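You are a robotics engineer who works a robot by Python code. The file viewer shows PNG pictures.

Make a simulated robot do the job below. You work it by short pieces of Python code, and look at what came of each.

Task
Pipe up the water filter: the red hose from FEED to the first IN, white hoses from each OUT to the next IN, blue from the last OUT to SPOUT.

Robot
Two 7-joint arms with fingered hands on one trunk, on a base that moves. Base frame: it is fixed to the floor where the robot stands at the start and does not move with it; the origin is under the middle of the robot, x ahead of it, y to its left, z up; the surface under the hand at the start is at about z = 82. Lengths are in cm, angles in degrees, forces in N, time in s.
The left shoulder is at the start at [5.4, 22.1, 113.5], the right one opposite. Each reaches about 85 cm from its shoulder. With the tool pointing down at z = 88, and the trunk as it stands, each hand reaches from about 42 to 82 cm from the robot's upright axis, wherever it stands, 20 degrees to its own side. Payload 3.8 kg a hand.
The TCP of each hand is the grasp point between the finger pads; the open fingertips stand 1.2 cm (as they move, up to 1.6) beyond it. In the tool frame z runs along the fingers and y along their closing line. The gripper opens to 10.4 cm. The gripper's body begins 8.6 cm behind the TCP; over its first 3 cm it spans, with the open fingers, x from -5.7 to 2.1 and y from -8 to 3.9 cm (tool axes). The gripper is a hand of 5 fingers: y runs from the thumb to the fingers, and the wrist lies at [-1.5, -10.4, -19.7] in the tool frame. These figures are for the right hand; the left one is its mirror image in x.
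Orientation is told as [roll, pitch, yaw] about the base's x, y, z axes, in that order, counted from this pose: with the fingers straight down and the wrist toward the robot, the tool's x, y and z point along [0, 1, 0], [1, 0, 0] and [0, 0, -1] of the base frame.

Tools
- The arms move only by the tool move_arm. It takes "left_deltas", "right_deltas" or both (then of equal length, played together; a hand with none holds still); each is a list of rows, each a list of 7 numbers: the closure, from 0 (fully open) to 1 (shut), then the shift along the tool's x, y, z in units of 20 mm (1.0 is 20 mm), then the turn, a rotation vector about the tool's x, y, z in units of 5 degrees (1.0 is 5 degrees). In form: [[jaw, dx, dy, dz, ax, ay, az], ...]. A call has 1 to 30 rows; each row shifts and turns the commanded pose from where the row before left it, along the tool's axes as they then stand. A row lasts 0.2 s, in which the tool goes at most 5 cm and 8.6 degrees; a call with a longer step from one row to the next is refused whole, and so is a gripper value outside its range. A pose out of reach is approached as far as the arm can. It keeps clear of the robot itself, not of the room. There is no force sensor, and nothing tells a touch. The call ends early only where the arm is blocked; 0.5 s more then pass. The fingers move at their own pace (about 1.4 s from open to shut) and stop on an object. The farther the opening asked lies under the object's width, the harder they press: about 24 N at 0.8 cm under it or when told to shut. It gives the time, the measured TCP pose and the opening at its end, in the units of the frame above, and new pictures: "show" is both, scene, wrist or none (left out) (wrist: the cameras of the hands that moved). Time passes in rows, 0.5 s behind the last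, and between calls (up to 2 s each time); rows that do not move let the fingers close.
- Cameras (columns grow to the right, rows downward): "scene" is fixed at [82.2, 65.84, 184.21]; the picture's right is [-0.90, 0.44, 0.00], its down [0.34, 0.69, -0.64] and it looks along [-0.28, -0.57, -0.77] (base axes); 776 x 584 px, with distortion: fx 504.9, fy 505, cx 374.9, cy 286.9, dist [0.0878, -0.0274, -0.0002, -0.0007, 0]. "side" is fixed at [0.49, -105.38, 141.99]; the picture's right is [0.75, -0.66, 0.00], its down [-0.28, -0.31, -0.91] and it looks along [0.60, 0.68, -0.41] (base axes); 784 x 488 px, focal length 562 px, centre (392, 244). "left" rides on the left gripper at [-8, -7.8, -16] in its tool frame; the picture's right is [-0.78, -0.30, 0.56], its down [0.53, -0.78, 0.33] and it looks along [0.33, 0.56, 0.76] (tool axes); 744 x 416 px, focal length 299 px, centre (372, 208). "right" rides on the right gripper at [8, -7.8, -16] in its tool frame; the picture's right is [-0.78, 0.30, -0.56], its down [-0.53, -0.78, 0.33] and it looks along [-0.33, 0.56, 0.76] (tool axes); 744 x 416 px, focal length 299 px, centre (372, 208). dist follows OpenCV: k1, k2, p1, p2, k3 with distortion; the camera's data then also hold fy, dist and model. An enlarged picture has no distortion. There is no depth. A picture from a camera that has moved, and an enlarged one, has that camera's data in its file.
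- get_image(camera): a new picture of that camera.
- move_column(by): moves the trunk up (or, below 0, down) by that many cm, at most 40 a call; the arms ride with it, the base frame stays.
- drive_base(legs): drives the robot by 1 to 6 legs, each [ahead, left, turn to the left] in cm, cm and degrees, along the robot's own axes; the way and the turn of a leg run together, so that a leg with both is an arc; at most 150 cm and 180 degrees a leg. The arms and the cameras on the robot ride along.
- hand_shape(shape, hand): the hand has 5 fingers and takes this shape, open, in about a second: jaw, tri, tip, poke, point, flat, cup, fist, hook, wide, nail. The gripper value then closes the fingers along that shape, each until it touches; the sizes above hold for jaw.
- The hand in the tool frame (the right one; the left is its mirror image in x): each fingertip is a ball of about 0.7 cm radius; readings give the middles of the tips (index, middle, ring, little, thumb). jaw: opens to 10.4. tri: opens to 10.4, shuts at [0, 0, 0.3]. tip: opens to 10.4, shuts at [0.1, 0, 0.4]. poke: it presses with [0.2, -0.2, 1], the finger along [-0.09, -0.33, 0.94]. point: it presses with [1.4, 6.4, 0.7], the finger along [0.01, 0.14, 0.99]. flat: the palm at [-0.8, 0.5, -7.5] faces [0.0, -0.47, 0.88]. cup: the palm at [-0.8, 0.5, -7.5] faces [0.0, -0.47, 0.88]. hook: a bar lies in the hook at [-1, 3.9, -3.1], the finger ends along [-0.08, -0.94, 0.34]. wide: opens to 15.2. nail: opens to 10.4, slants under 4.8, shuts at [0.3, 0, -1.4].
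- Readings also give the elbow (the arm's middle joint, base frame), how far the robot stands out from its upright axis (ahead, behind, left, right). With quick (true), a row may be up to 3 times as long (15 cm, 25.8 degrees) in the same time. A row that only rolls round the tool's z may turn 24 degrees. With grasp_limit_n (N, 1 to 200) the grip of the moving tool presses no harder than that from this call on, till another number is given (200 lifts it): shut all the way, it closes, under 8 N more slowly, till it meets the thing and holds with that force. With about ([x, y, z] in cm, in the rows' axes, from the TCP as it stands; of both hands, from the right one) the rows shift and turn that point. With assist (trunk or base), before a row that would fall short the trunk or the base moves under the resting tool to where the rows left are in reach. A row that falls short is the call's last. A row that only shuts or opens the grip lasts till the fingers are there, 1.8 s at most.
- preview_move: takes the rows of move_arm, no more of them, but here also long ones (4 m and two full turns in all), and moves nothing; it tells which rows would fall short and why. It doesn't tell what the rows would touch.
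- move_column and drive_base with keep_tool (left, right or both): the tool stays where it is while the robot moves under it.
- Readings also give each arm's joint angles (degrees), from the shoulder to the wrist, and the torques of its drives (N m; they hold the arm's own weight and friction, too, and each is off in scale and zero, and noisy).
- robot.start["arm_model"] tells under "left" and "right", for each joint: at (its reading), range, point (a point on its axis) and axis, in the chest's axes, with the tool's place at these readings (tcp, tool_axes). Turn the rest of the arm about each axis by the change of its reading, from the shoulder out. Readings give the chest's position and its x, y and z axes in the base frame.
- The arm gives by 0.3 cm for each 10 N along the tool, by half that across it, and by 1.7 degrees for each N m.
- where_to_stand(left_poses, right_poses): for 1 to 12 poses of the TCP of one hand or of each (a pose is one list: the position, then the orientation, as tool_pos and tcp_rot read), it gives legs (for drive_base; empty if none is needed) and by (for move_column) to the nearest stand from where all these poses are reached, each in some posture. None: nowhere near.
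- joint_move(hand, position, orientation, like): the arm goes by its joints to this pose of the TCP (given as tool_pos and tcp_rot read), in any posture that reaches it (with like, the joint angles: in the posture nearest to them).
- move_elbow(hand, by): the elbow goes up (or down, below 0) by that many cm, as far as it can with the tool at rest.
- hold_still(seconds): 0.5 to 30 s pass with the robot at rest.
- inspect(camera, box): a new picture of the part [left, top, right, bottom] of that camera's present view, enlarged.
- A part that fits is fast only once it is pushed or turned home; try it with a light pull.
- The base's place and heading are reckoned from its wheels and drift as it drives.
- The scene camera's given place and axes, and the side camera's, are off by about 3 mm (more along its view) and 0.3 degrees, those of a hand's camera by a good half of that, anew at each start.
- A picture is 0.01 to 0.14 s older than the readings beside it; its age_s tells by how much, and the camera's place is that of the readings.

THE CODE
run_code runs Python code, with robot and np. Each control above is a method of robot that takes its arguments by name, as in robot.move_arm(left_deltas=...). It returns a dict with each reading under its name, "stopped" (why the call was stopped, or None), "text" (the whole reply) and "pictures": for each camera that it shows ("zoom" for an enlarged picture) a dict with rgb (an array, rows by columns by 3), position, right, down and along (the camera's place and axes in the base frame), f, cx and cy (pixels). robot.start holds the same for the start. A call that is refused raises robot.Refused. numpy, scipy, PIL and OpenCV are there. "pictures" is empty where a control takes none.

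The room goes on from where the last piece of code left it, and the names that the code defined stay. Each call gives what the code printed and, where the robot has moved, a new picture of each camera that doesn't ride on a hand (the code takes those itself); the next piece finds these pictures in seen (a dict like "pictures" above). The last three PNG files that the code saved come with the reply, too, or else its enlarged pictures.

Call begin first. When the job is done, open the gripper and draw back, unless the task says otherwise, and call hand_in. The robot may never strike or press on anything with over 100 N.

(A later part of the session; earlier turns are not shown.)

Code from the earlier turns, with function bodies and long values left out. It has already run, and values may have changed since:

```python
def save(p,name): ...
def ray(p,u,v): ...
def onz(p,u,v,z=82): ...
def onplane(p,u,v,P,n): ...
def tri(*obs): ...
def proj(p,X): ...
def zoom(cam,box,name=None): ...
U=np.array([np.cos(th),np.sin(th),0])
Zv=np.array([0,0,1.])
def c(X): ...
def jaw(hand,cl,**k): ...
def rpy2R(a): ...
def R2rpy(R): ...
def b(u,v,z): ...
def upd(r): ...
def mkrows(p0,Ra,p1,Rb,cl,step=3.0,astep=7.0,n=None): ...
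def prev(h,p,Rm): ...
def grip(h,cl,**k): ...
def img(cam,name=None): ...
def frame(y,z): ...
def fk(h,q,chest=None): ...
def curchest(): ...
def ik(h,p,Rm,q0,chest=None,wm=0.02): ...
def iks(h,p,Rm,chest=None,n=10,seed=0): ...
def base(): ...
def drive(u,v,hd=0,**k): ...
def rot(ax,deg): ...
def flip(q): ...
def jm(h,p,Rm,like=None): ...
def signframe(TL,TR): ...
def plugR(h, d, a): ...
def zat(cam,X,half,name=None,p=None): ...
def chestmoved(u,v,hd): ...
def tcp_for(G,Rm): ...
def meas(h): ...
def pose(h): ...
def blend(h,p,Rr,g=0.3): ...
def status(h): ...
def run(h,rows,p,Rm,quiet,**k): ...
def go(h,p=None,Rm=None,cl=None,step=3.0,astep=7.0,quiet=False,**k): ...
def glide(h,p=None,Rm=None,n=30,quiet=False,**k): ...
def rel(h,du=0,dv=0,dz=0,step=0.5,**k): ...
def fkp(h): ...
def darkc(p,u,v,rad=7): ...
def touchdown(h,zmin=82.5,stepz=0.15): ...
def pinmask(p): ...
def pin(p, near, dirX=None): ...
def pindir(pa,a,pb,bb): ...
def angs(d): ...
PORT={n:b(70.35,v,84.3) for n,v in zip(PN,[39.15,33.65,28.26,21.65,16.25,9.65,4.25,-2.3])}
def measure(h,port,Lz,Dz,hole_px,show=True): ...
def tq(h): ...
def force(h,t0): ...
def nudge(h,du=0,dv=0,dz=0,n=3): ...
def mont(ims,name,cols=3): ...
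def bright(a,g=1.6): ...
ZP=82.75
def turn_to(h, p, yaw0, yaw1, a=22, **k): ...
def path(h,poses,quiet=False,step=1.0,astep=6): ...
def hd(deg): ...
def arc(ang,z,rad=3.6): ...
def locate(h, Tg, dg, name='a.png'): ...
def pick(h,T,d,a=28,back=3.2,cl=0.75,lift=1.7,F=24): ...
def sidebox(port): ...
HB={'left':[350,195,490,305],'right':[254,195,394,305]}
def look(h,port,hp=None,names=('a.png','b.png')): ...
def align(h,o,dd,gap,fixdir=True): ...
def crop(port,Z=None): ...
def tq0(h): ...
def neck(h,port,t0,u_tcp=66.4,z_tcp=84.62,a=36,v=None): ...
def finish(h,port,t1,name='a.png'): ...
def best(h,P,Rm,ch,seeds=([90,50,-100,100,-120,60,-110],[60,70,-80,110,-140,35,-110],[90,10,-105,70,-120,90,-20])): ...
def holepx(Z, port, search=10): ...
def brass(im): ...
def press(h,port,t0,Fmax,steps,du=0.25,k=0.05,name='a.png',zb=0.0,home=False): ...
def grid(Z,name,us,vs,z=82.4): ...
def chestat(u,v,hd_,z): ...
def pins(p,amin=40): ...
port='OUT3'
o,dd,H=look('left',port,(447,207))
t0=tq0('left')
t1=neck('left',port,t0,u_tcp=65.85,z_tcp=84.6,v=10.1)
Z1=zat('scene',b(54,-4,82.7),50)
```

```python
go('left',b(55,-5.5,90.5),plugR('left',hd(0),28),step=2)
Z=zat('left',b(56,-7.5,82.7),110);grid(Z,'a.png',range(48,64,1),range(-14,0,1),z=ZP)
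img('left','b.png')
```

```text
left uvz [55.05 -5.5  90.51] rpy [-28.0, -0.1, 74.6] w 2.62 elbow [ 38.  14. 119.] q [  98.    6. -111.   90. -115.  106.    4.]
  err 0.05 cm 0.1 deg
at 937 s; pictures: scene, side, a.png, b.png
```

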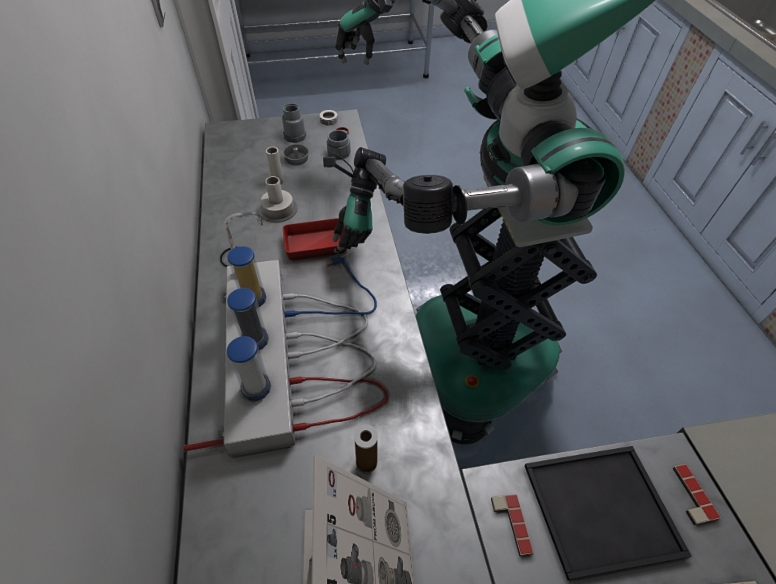

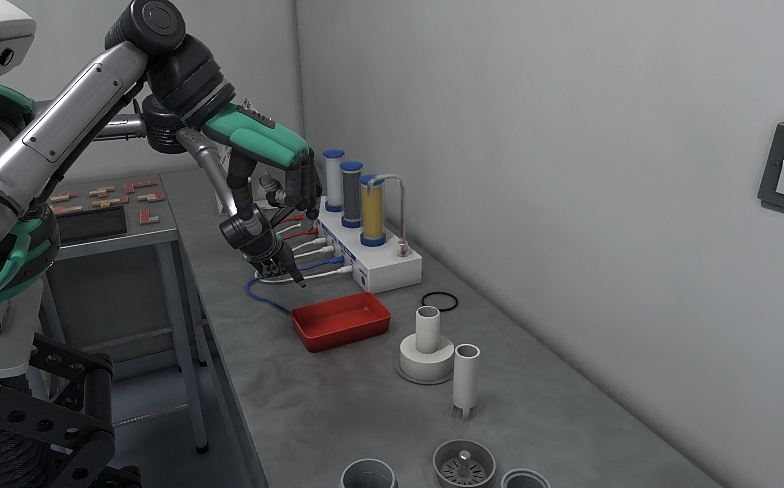

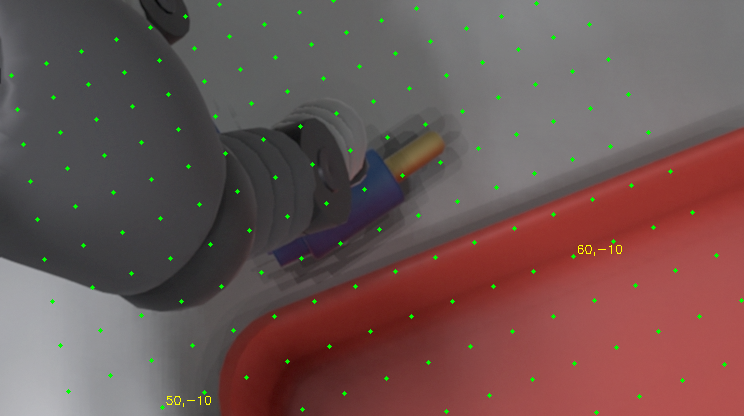

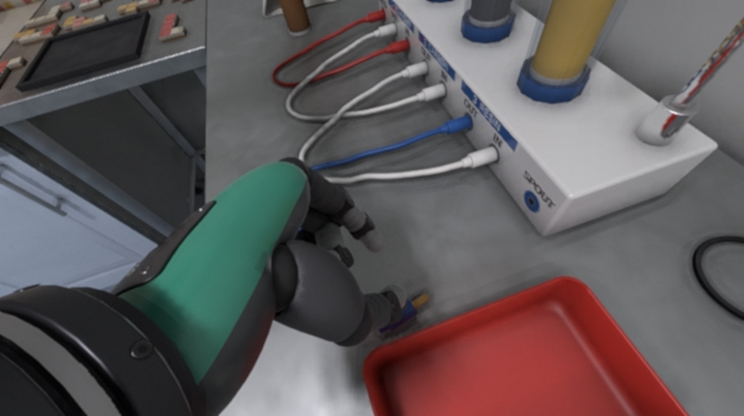

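```python
go('left',b(52.3,-4.8,88),plugR('left',hd(-65),15),step=2)
Z=zat('left',b(53,-5.5,82.7),90);grid(Z,'a.png',range(48,61,1),range(-12,1,1),z=82.5)
def bluepts(Z,z=82.5):
    im=Z['rgb'].astype(int);m=(im[...,2]>im[...,0]+30)&(im[...,2]>im[...,1]+15)
    yy,xx=np.nonzero(m);k=np.random.RandomState(0).choice(len(xx),min(3000,len(xx)),replace=False)
    return np.array([c(onz(Z,xx[i],yy[i],z)) for i in k])
P=bluepts(Z)
for v in np.arange(-9,1,1.):
    s=P[(abs(P[:,1]-v)<0.25)]
    if len(s): print(v,np.round(np.percentile(s[:,0],[3,50,97]),2))
zat('scene',b(54,-4,82.7),45,'b.png')
```

```text
left uvz [52.27 -4.84 88.14] rpy [-14.9, 0.3, 9.4] w 2.62 elbow [ 35.  25. 123.] q [ 109.   27. -124.  116. -134.   69.  -44.]
  err 0.15 cm 0.4 deg
-8.0 [53.23 54.16 54.76]
-7.0 [53.03 54.78 56.68]
-6.0 [52.64 53.22 56.51]
-5.0 [52.33 52.6  52.96]
-4.0 [52.23 52.41 52.65]
-3.0 [51.72 52.   52.33]
-2.0 [51.42 51.7  51.99]
at 939 s; pictures: scene, side, a.png, b.png
```

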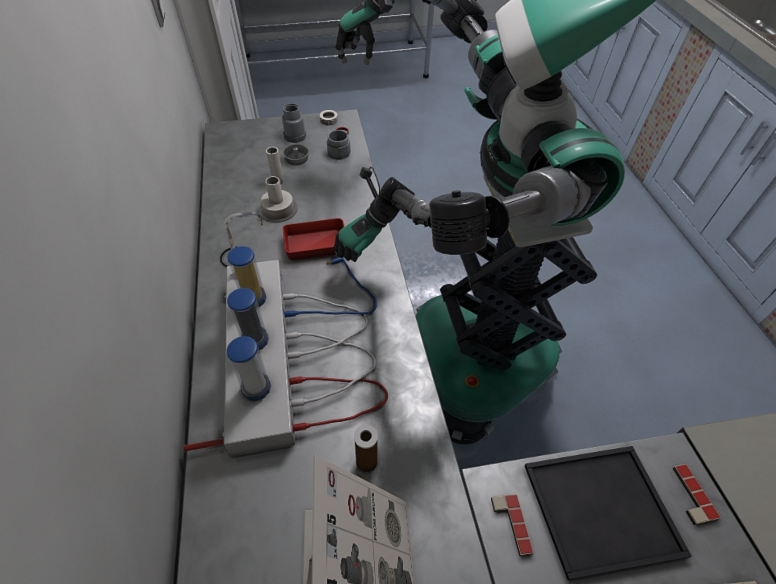

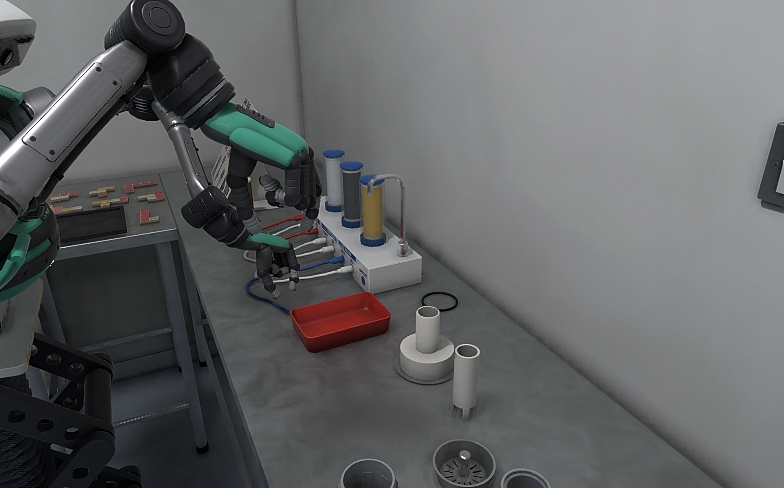

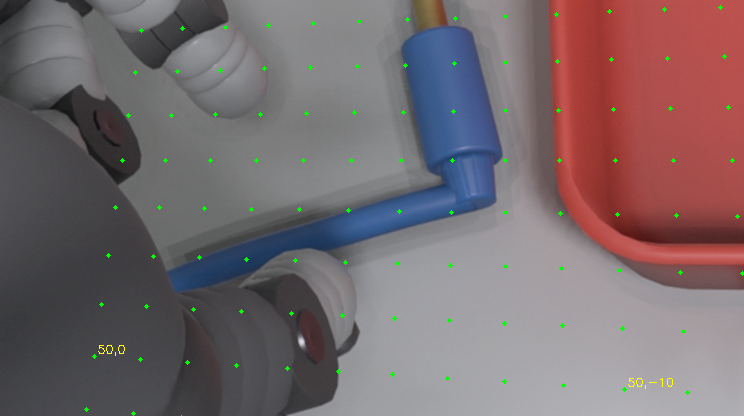

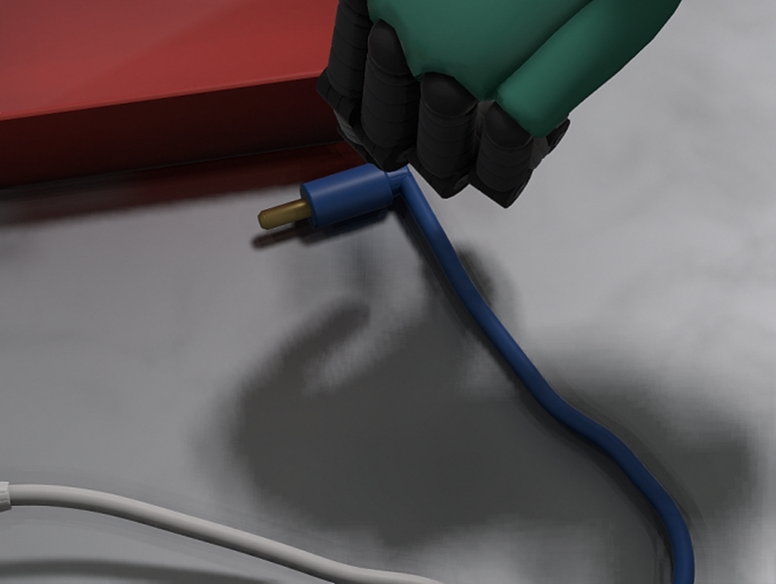

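```python
G=b(52.5,-4.5,82.5);Rm=plugR('left',hd(-72),15)
go('left',tcp_for(G,Rm)+Zv*1.1,Rm,cl=0.78,step=0.8)
touchdown('left');rel('left',0,0,0.15,quiet=True)
grip('left',1.0,grasp_limit_n=8)
p,_=pose('left')
glide('left',p+b(3.5,4.3,0.15),plugR('left',hd(-55),15),n=12)
zoom('left',[330,180,520,330],'a.png')
grip('left',0.72,grasp_limit_n=200)
rel('left',0,0,4.5,step=1)
Z=zat('left',b(58,-3.5,82.7),90);grid(Z,'b.png',range(52,66,1),range(-10,3,1),z=ZP)
```

```text
left uvz [52.47 -4.37 84.01] rpy [-14.8, 0.1, 2.7] w 2.38 elbow [ 36.  25. 122.] q [ 105.   27. -128.  114. -142.   62.  -46.]
  err 0.08 cm 0.2 deg
  cmd 83.81 meas 83.86 fk 83.90 tq 19.6
  cmd 83.66 meas 83.63 fk 83.64 tq 19.9
  cmd 83.51 meas 83.49 fk 83.49 tq 19.2
  cmd 83.36 meas 83.40 fk 83.39 tq 19.6
  cmd 83.21 meas 83.24 fk 83.21 tq 19.5
  cmd 83.06 meas 83.23 fk 83.23 tq 17.8
  cmd 82.91 meas 83.25 fk 83.24 tq 16.3
left width 0.8 [[-0.07, 1.07, 0.39], [0.91, -0.4, -4.69], [2.54, -0.72, -5.54], [3.65, -0.78, -6.26], [-0.09, -1.33, 0.28]]
left uvz [55.98 -0.13 83.51] rpy [-15.3, 0.3, 19.5] w 0.01 elbow [ 36.  26. 120.] q [ 103.   28. -126.  107. -137.   68.  -40.]
  err 0.24 cm 0.4 deg
left width 3.76 [[0.13, 2.75, 0.28], [0.9, -0.38, -4.68], [2.53, -0.7, -5.57], [3.71, -0.83, -6.33], [-0.01, -2.26, 0.29]]
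left uvz [55.91 -0.13 87.77] rpy [-15.1, 0.3, 19.4] w 2.97 elbow [ 35.  27. 123.] q [ 108.   30. -124.  111. -132.   70.  -43.]
  err 0.09 cm 0.3 deg
at 953 s; pictures: scene, side, a.png, b.png
```

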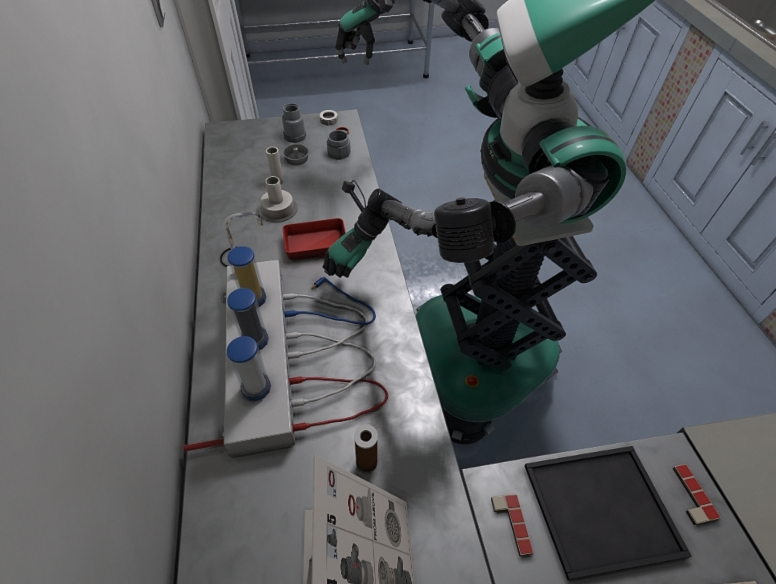

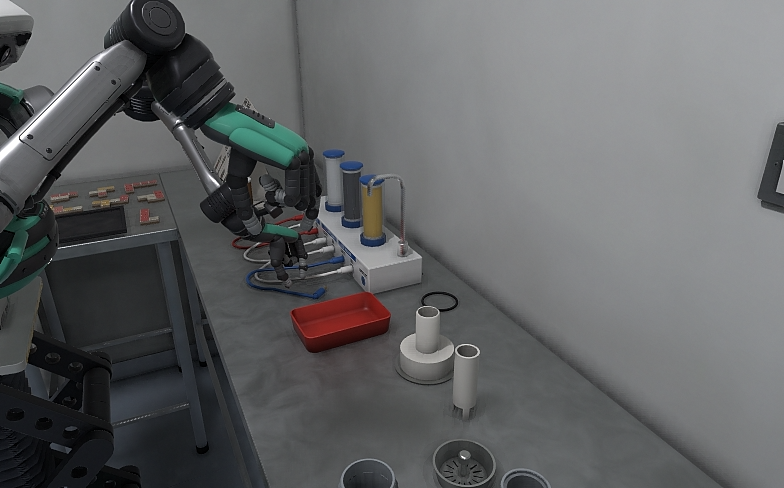

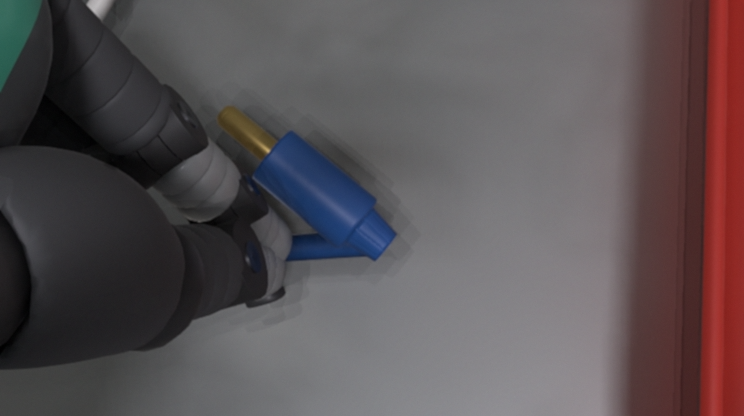

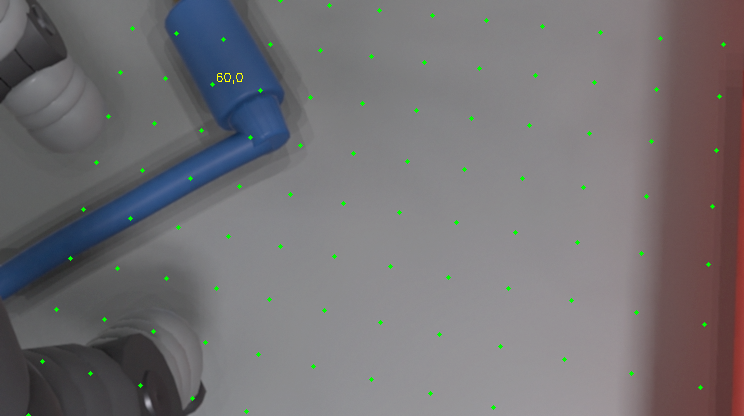

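```python
Z1=zat('scene',b(59,0,82.7),40);grid(Z1,'b.png',range(50,72,2),range(-8,10,2),z=ZP)
T,d,Z=locate('left',b(62.5,1.6,ZP),hd(40))
for a in (22,28): print(best('left',tcp_for(T-d*3.2,plugR('left',d,a))+Zv*0.3,plugR('left',d,a),None), prev('left',tcp_for(T-d*3.2,plugR('left',d,a))+Zv*4.5,plugR('left',d,a))['text'][:150])
```

```text
tip [62.85  1.78 82.75] heading 39.6 pin len 1.22
([83, -13, -110, 29, -105, 106, 1], 9) every row is in reach
left fingertips at the last pose, as now bent (base frame): [[57.2, -14.2, 87.1], [55.8, -17.7, 91.5], [54.3, -18.7, 91.7], [53.
([82, -13, -112, 33, -107, 106, 7], 9) every row is in reach
left fingertips at the last pose, as now bent (base frame): [[57.2, -14.2, 87.1], [55.4, -17.8, 91.2], [53.9, -18.8, 91.2], [52.
at 953 s; pictures: scene, side, b.png, a.png
```

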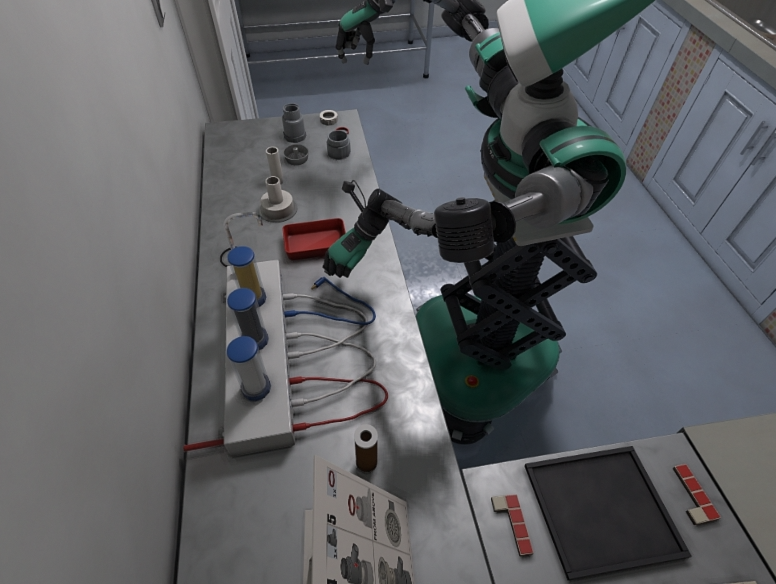

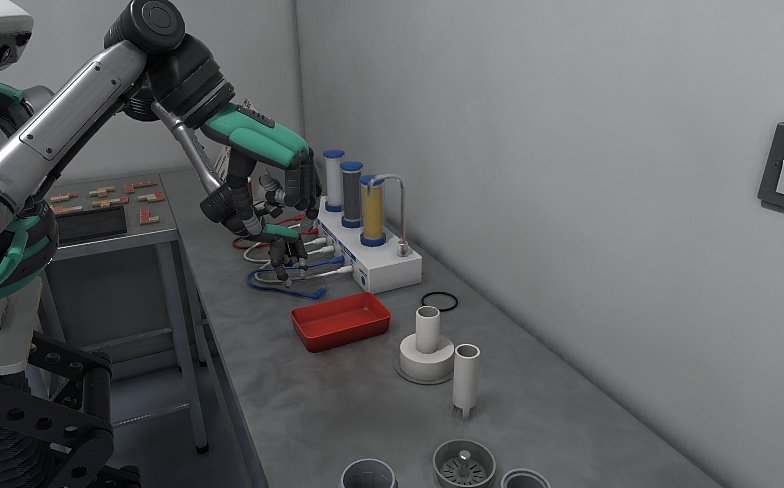

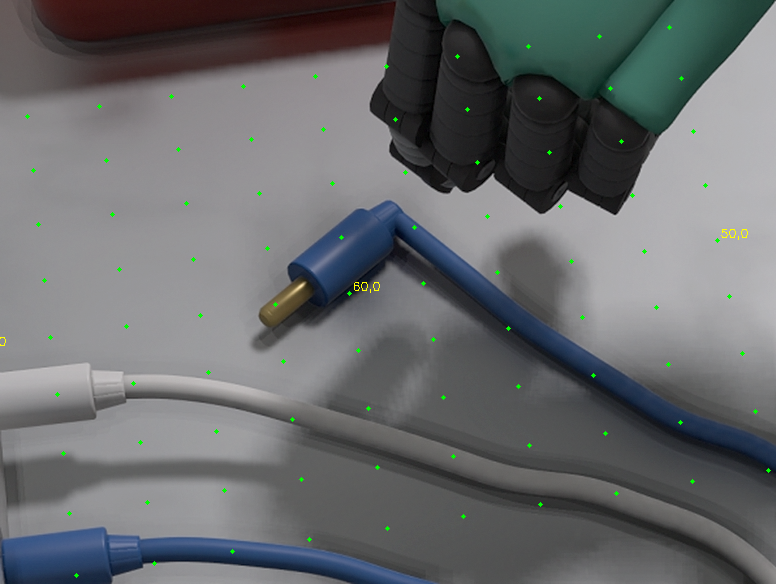

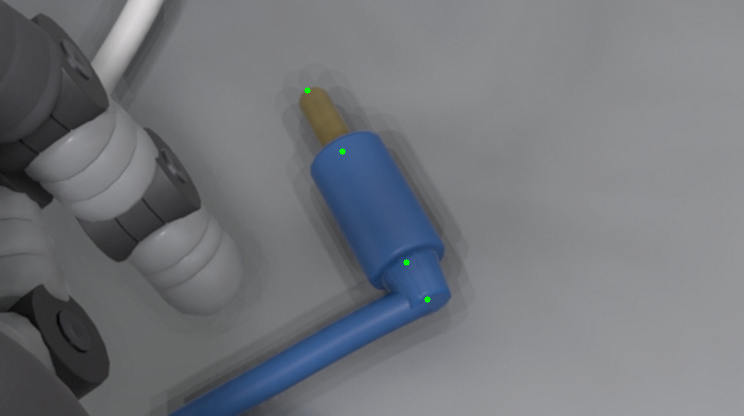

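```python
A=28;Rm=plugR('left',d,A)
turn_to('left',tcp_for(T-d*3.2,Rm)+Zv*4.5,-55,39.6,a=A)
T,d,Z=locate('left',T,d)
```

```text
left uvz [60.07 -0.43 87.51] rpy [-27.7, 0.0, 114.2] w 2.97 elbow [ 37.   8. 113.] q [  86.   -7. -104.   44. -110.  113.    9.]
  err 0.20 cm 0.3 deg
tip [63.21  1.73 82.75] heading 39.0 pin len 1.51
at 957 s; pictures: scene, side, a.png
```

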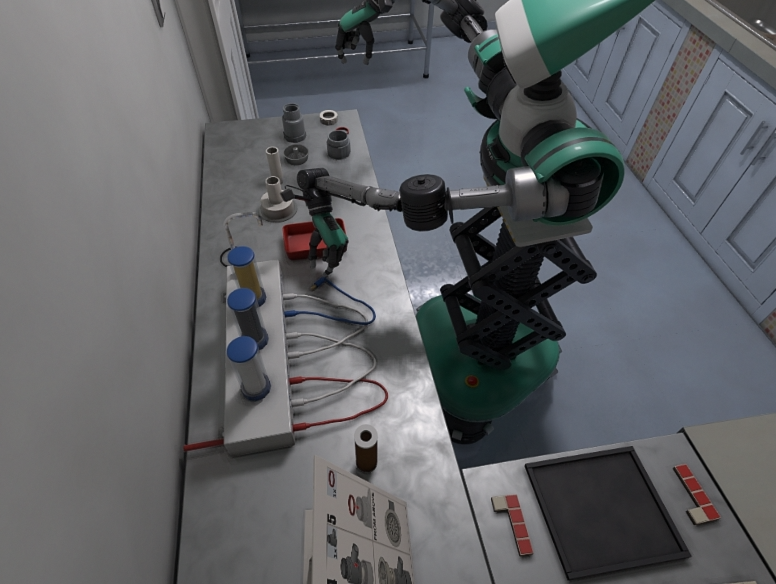

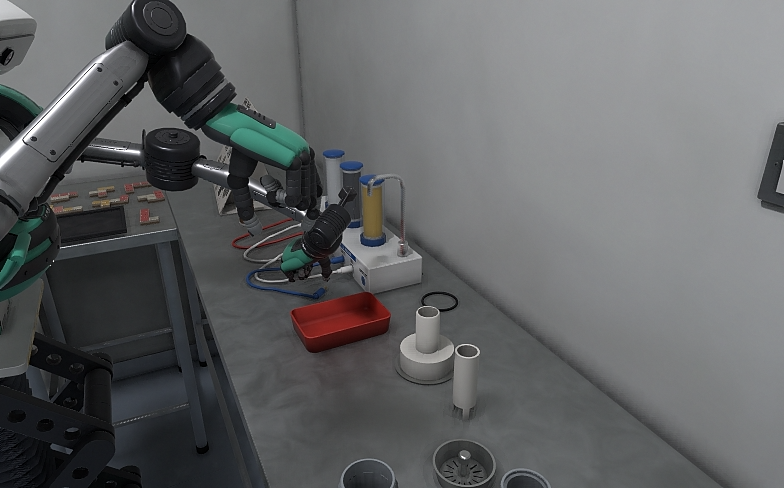

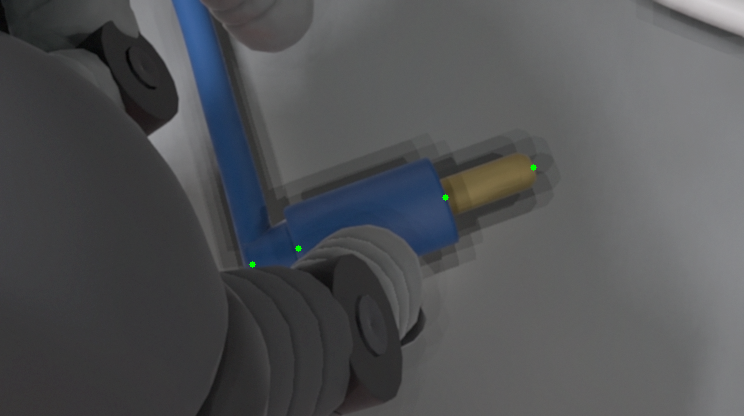

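```python
pick('left',T,d,A,back=3.15,lift=1.8)
zoom('left',HB['left'],'c.png')
port='SPOUT';PORT[port]=b(70.25,-2.15,84.3)
glide('left',PORT[port]-b(3.3,-0.2,-0.55)-U*2.5,plugR('left',U,A),n=16)
o,dd,H=look('left',port)
```

```text
cmd 83.60 meas 83.59 fk 83.72 tq 19.7
  cmd 83.45 meas 83.37 fk 83.46 tq 19.6
  cmd 83.30 meas 83.31 fk 83.38 tq 19.1
  cmd 83.15 meas 83.26 fk 83.31 tq 17.5
  cmd 83.00 meas 83.27 fk 83.37 tq 16.4
left width 0.93 [[-0.13, 1.03, 0.48], [0.9, -0.38, -4.68], [2.45, -0.67, -5.59], [3.69, -0.88, -6.15], [0.05, -1.62, 0.32]]
left width 0.83 [[-0.15, 0.85, 0.46], [0.95, -0.39, -5.37], [2.55, -0.69, -6.18], [3.6, -0.68, -6.81], [0.02, -1.3, 0.14]]
left uvz [60.73 -0.33 84.96] rpy [-28.1, 0.3, 113.4] w 0.79 elbow [ 36.   7. 111.] q [  83.   -9. -103.   39. -114.  111.    7.]
  err 0.11 cm 0.2 deg
  tq [16.04, -2.69, 3.95, -0.84, -0.31, 0.9, 0.1] tips [-0.15, 0.85, 0.46] [-0.25, -1.34, 0.33] w 0.79
left uvz [64.45 -1.99 84.78] rpy [-28.0, -0.4, 74.7] w 0.84 elbow [ 37.  14. 113.] q [  87.    4. -109.   66. -128.   96.  -12.]
  err 0.08 cm 0.4 deg
tip [67.74 -2.5  84.04] [0.08, 0.08] hole [70.17 -2.24 84.3 ] [0.06, 0.06] hole-tip [2.44 0.26 0.26] yaw,pitch [-3.7  1. ] px [409. 243.] [306. 261.]
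at 969 s; pictures: scene, side, c.png, a.png, b.png
```

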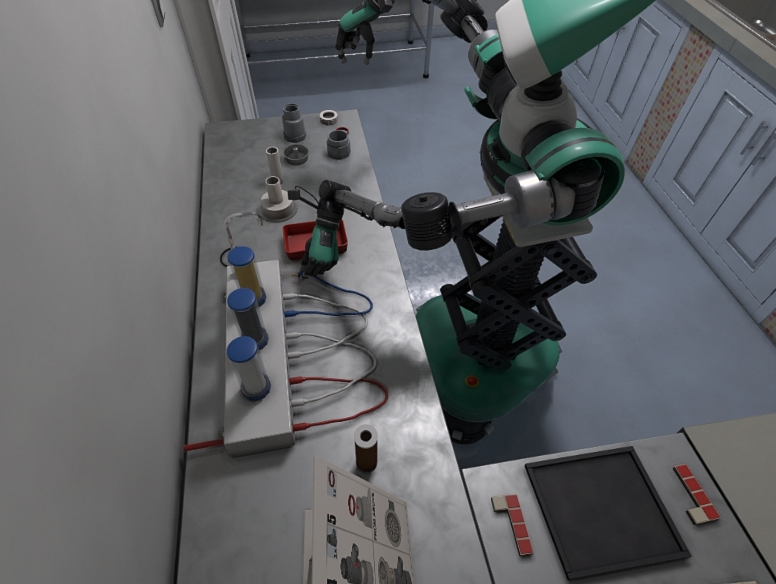

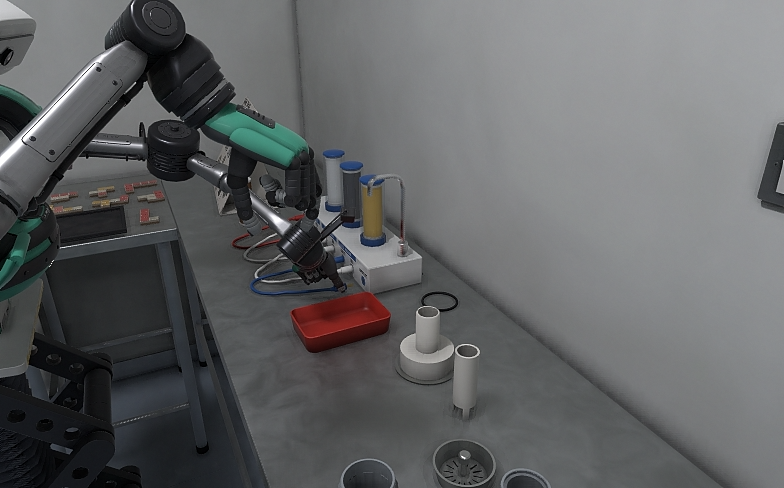

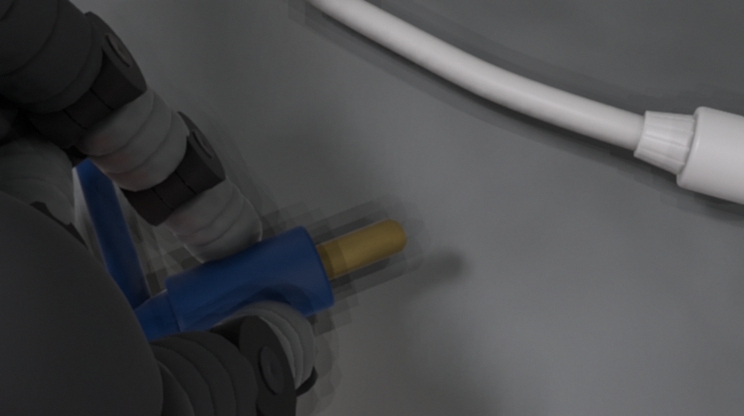

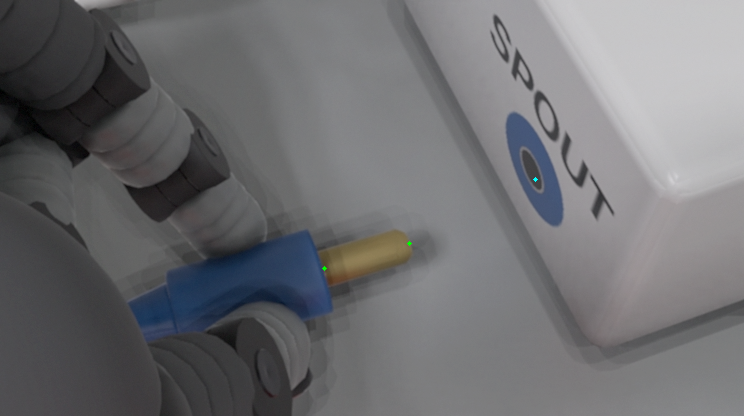

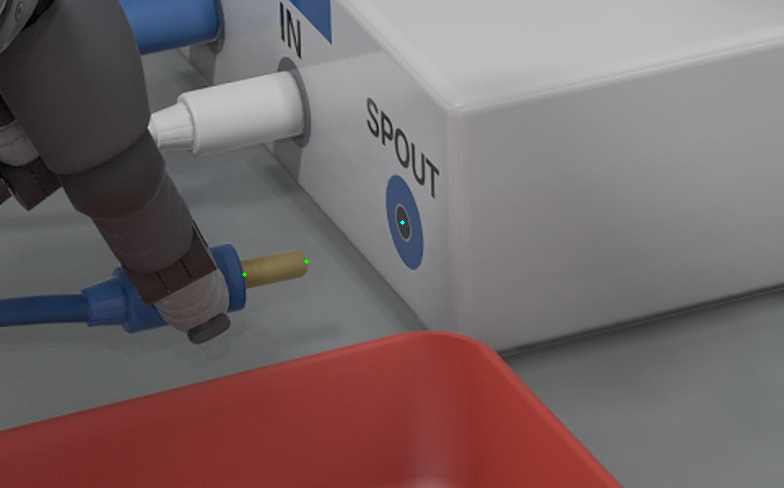

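```python
o,dd,H=look('left',port,(532,169));PORT[port]=H
align('left',o,dd,0.6)
o,dd,H=look('left',port)
```

```text
tip [67.74 -2.5  84.04] [0.08, 0.08] hole [70.27 -1.99 84.15] [0.07, 0.07] hole-tip [2.54 0.51 0.11] yaw,pitch [-3.8  1. ] px [409. 243.] [306. 261.]
tip [69.56 -2.12 84.18] [0.1, 0.1] hole [70.24 -1.97 84.16] [0.1, 0.1] hole-tip [ 0.68  0.15 -0.02] yaw,pitch [ 0.6 -0.9] px [408. 244.] [377. 231.]
at 970 s; pictures: scene, side, a.png, b.png
```

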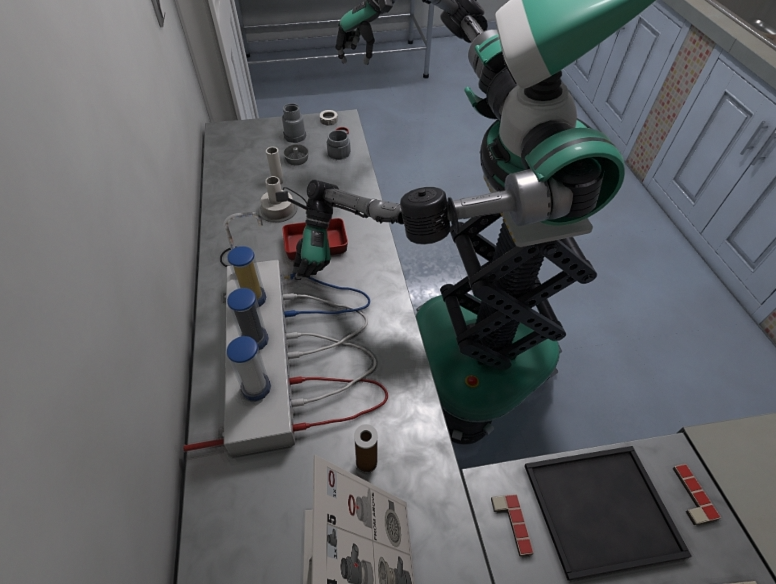

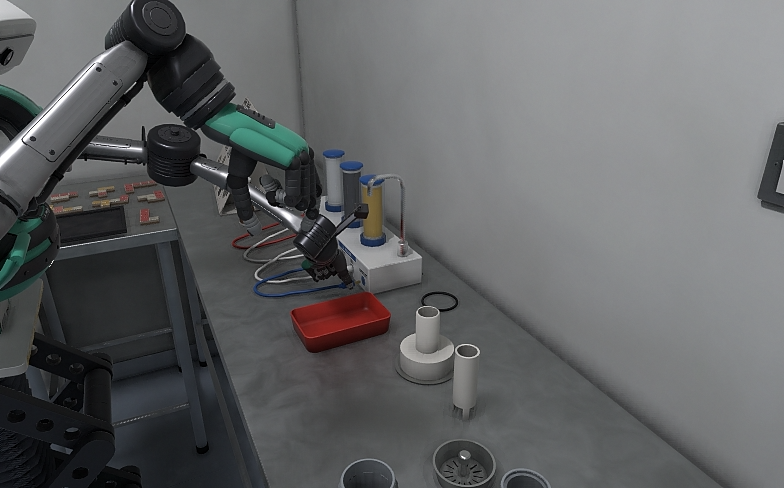

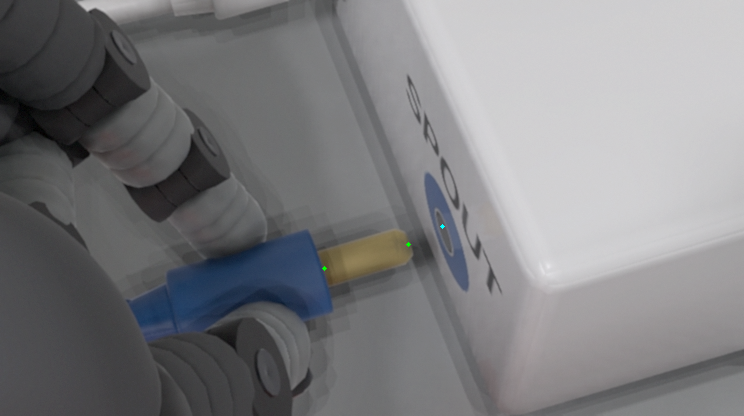

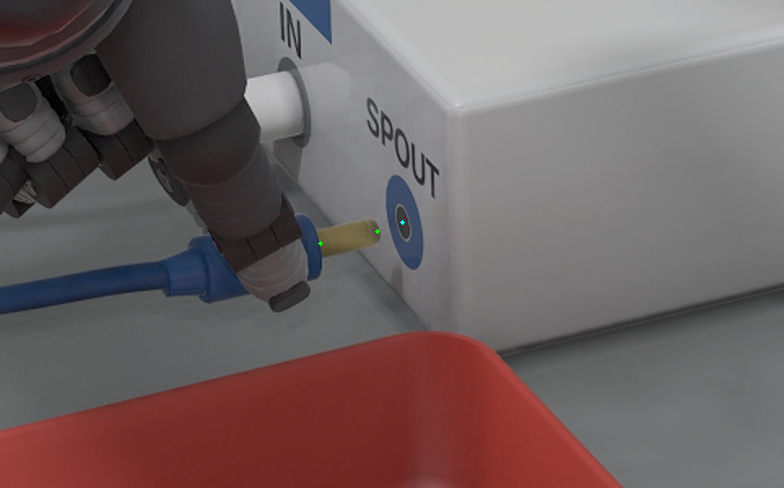

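```python
o,dd,H=look('left',port,(444,232));PORT[port]=H
align('left',o,dd,0.25,fixdir=False)
t0=tq0('left');press('left',port,t0,7.5,7)
zoom('left',HB['left'],'b.png')
```

```text
tip [69.56 -2.12 84.18] [0.1, 0.1] hole [70.2  -2.11 84.24] [0.09, 0.09] hole-tip [0.64 0.01 0.06] yaw,pitch [ 0.6 -1. ] px [408. 244.] [377. 231.]
0 [66.99 -1.5  85.14] F [-0.5 -0.6  0.4] [-0.24, 0.9, 0.31] [-0.13, -1.38, 0.33] brass 1937
1 [67.21 -1.5  85.01] F [-0.4 -0.1  0.1] [-0.24, 0.9, 0.31] [-0.13, -1.38, 0.33] brass 2283
2 [67.42 -1.54 85.04] F [ 2.3 -0.1 -1.2] [-0.24, 0.9, 0.31] [-0.13, -1.38, 0.33] brass 2215
3 [67.71 -1.71 85.22] F [ 2.6  1.1 -1.9] [-0.12, 0.92, 0.35] [-0.14, -1.32, 0.19] brass 1774
4 [67.89 -1.6  85.27] F [ 3.5 -0.1 -0.7] [-0.02, 0.79, 0.5] [0.0, -1.25, 0.13] brass 1274
at 975 s; pictures: scene, side, a.png, b.png
```

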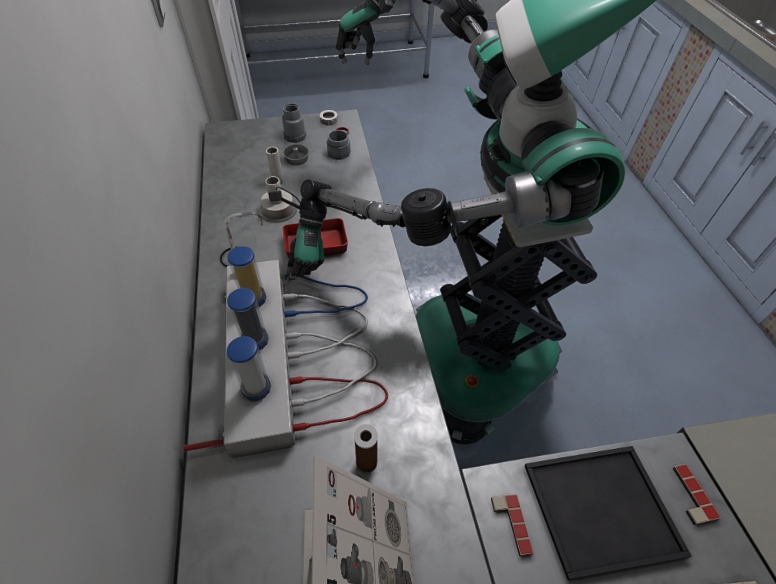

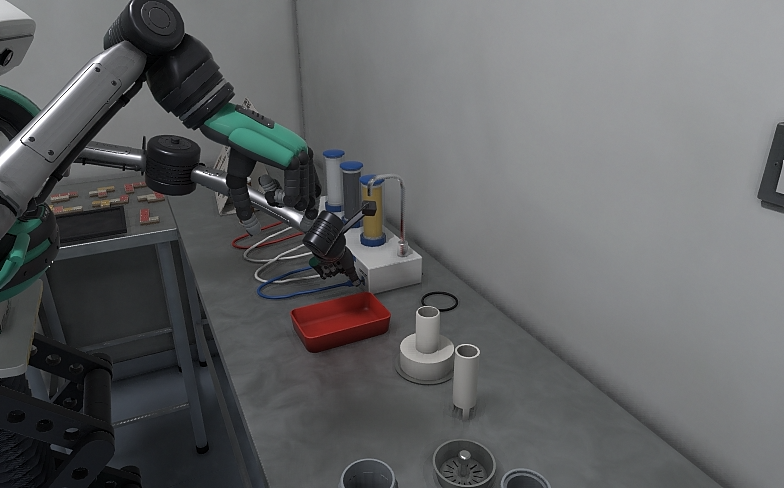

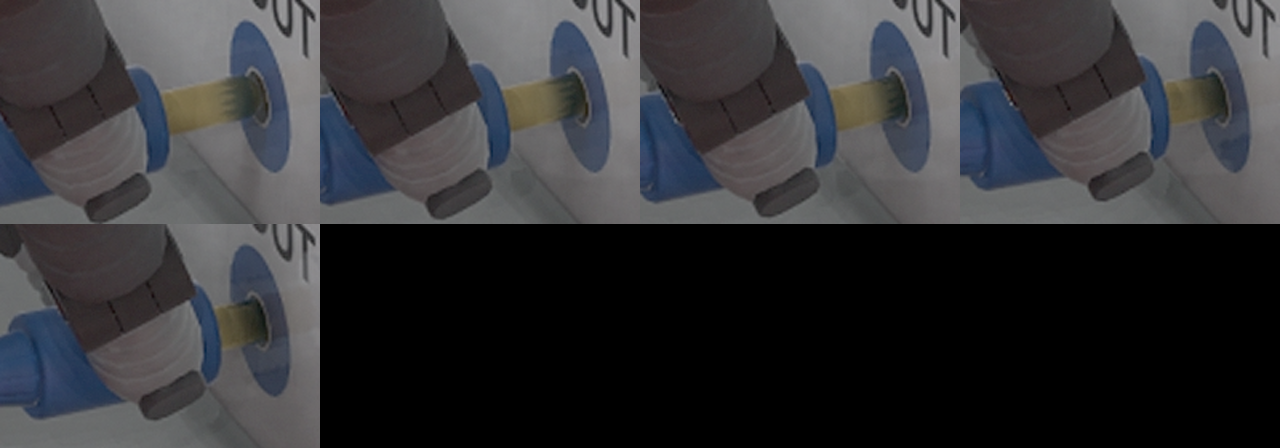

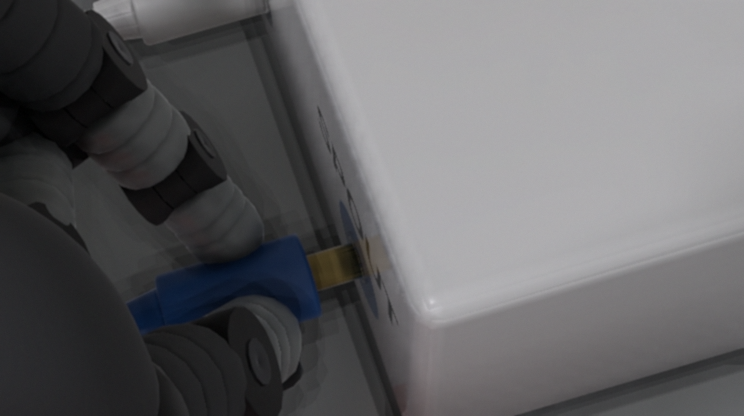

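```python
t1=neck('left',port,t0,u_tcp=65.65,z_tcp=84.6,v=-1.83)
zoom('left',HB['left'],'b.png')
press('left',port,t1,22,10,du=0.3,zb=0,home=True)
zoom('left',HB['left'],'c.png')
```

```text
left width 2.61 [[0.05, 1.86, 0.39], [0.92, -0.38, -4.8], [2.48, -0.68, -5.57], [3.68, -0.69, -6.38], [0.01, -1.94, 0.32]]
left uvz [65.7  -1.99 84.62] rpy [-36.1, -0.2, 74.5] w 2.62 elbow [ 37.  14. 111.] q [  82.    6. -104.   67. -140.   96.   -8.]
  err 0.16 cm 0.2 deg
left width 0.23 [[-0.12, 0.79, 0.43], [0.89, -0.3, -5.23], [2.48, -0.72, -6.02], [3.63, -0.72, -6.68], [-0.17, -0.84, 0.33]]
side load [ 1.12 -0.92 -0.19]
0 [65.62 -1.95 84.74] F [ 5.3 -0.7 -0.8] [-0.17, 0.73, 0.53] [0.12, -1.02, 0.32] brass 1621
1 [65.84 -1.84 84.75] F [10.5 -1.5 -1.9] [-0.27, 0.76, 0.49] [0.16, -0.84, 0.25] brass 1659
2 [66.1  -1.64 84.95] F [12.  -1.3 -3.7] [-0.27, 0.76, 0.49] [0.22, -0.93, 0.29] brass 1225
3 [66.18 -1.71 85.05] F [15.8 -1.5 -3.6] [-0.12, 0.9, 0.54] [0.22, -0.93, 0.29] brass 1121
4 [66.45 -1.68 85.2 ] F [15.7 -1.4 -2. ] [-0.12, 0.9, 0.54] [0.22, -0.93, 0.29] brass 390
5 [66.82 -1.62 85.28] F [13.7 -0.8 -2.9] [-0.14, 0.7, 0.36] [0.22, -0.93, 0.29] brass 0
6 [66.99 -1.65 85.34] F [17.5 -0.8 -1.6] [-0.14, 0.7, 0.36] [0.22, -0.93, 0.29] brass 0
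at 986 s; pictures: scene, side, b.png, a.png, c.png
```

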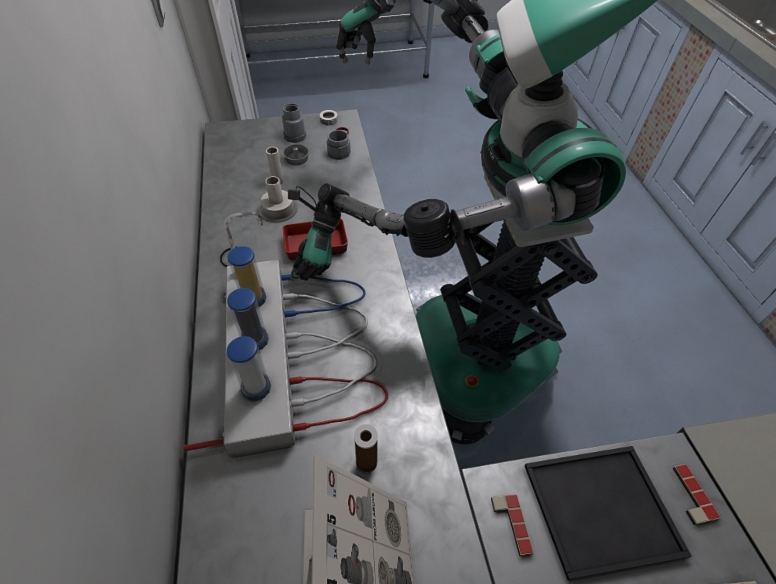

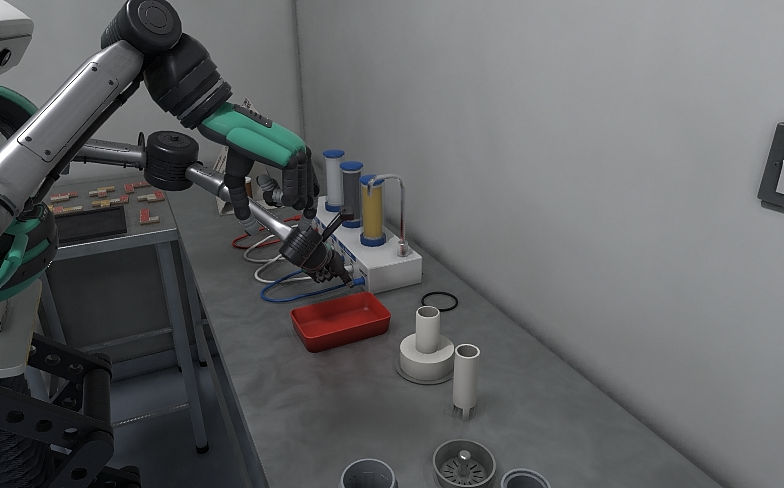

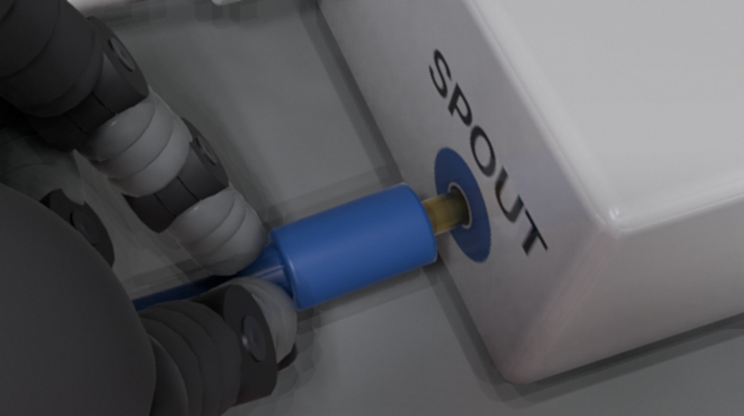

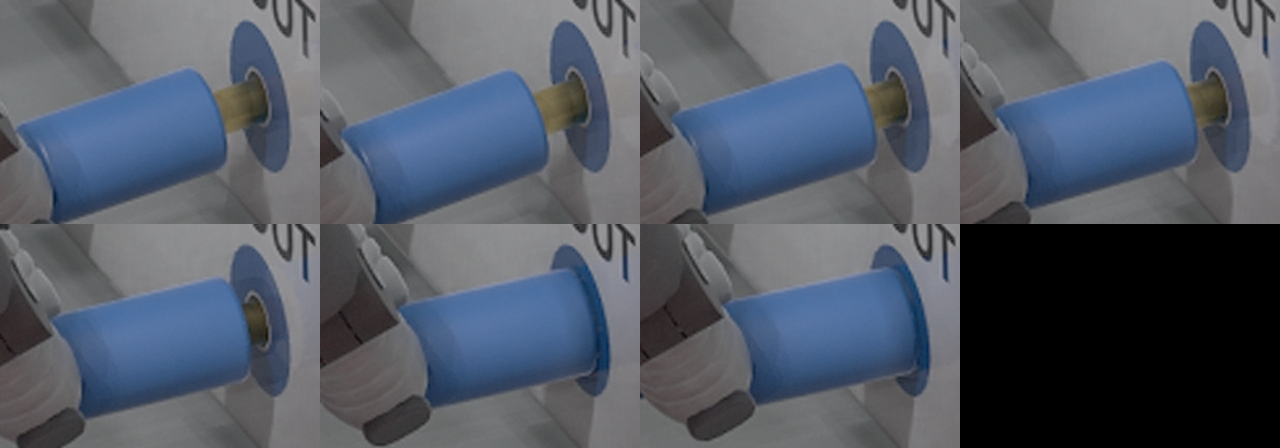

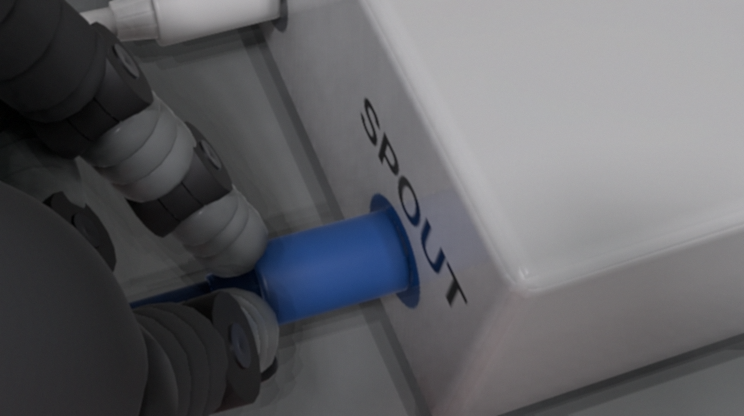

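```python
finish('left',port,t1)
go('left',b(56,4,96),step=2)
turn_to('left',b(46,26,112),0,-70,a=10)
go('right',b(38,-50,116),step=3)
zoom('side',[280,200,380,300],'b.png')
Z1=zat('scene',b(58,18,82.7),100);grid(Z1,'c.png',range(38,72,2),range(-10,50,2),z=82.4)
```

```text
pull [ 5.2  0.8 -1.3]
 pull [ 1.   1.8 -3.2]
 pull [-0.3  1.1 -3.3]
 pull [ 0.1  1.3 -3.5]
 pull [-1.8  0.9 -2.8]
 pull [-0.9  3.1 -1.5]
 push [ 7.1  2.  -2.9]
 rest [ 3.4  3.5 -3.1]
left width 2.42 [[0.02, 1.87, 0.4], [0.84, -0.27, -4.76], [2.6, -0.63, -5.52], [3.62, -0.79, -6.18], [-0.17, -2.08, 0.3]]
left uvz [55.93  4.05 95.95] rpy [-36.2, 0.0, 74.6] w 2.35 elbow [ 36.  23. 123.] q [ 107.   24. -114.  109. -121.  105.    7.]
  err 0.10 cm 0.3 deg
left uvz [ 46.21  26.11 111.96] rpy [-10.1, 0.0, 4.5] w 2.34 elbow [ 10.  44. 117.] q [ 145.   95. -112.  130. -101.   85. -122.]
  err 0.24 cm 0.1 deg
right uvz [ 37.98 -49.97 116.06] rpy [0.0, -0.2, -31.2] w 4.2 elbow [  1. -58. 119.] q [ 102.  110.  -58.  130.  -90.   89. -145.]
  err 0.07 cm 0.2 deg
at 1003 s; pictures: scene, side, a.png, b.png, c.png
```

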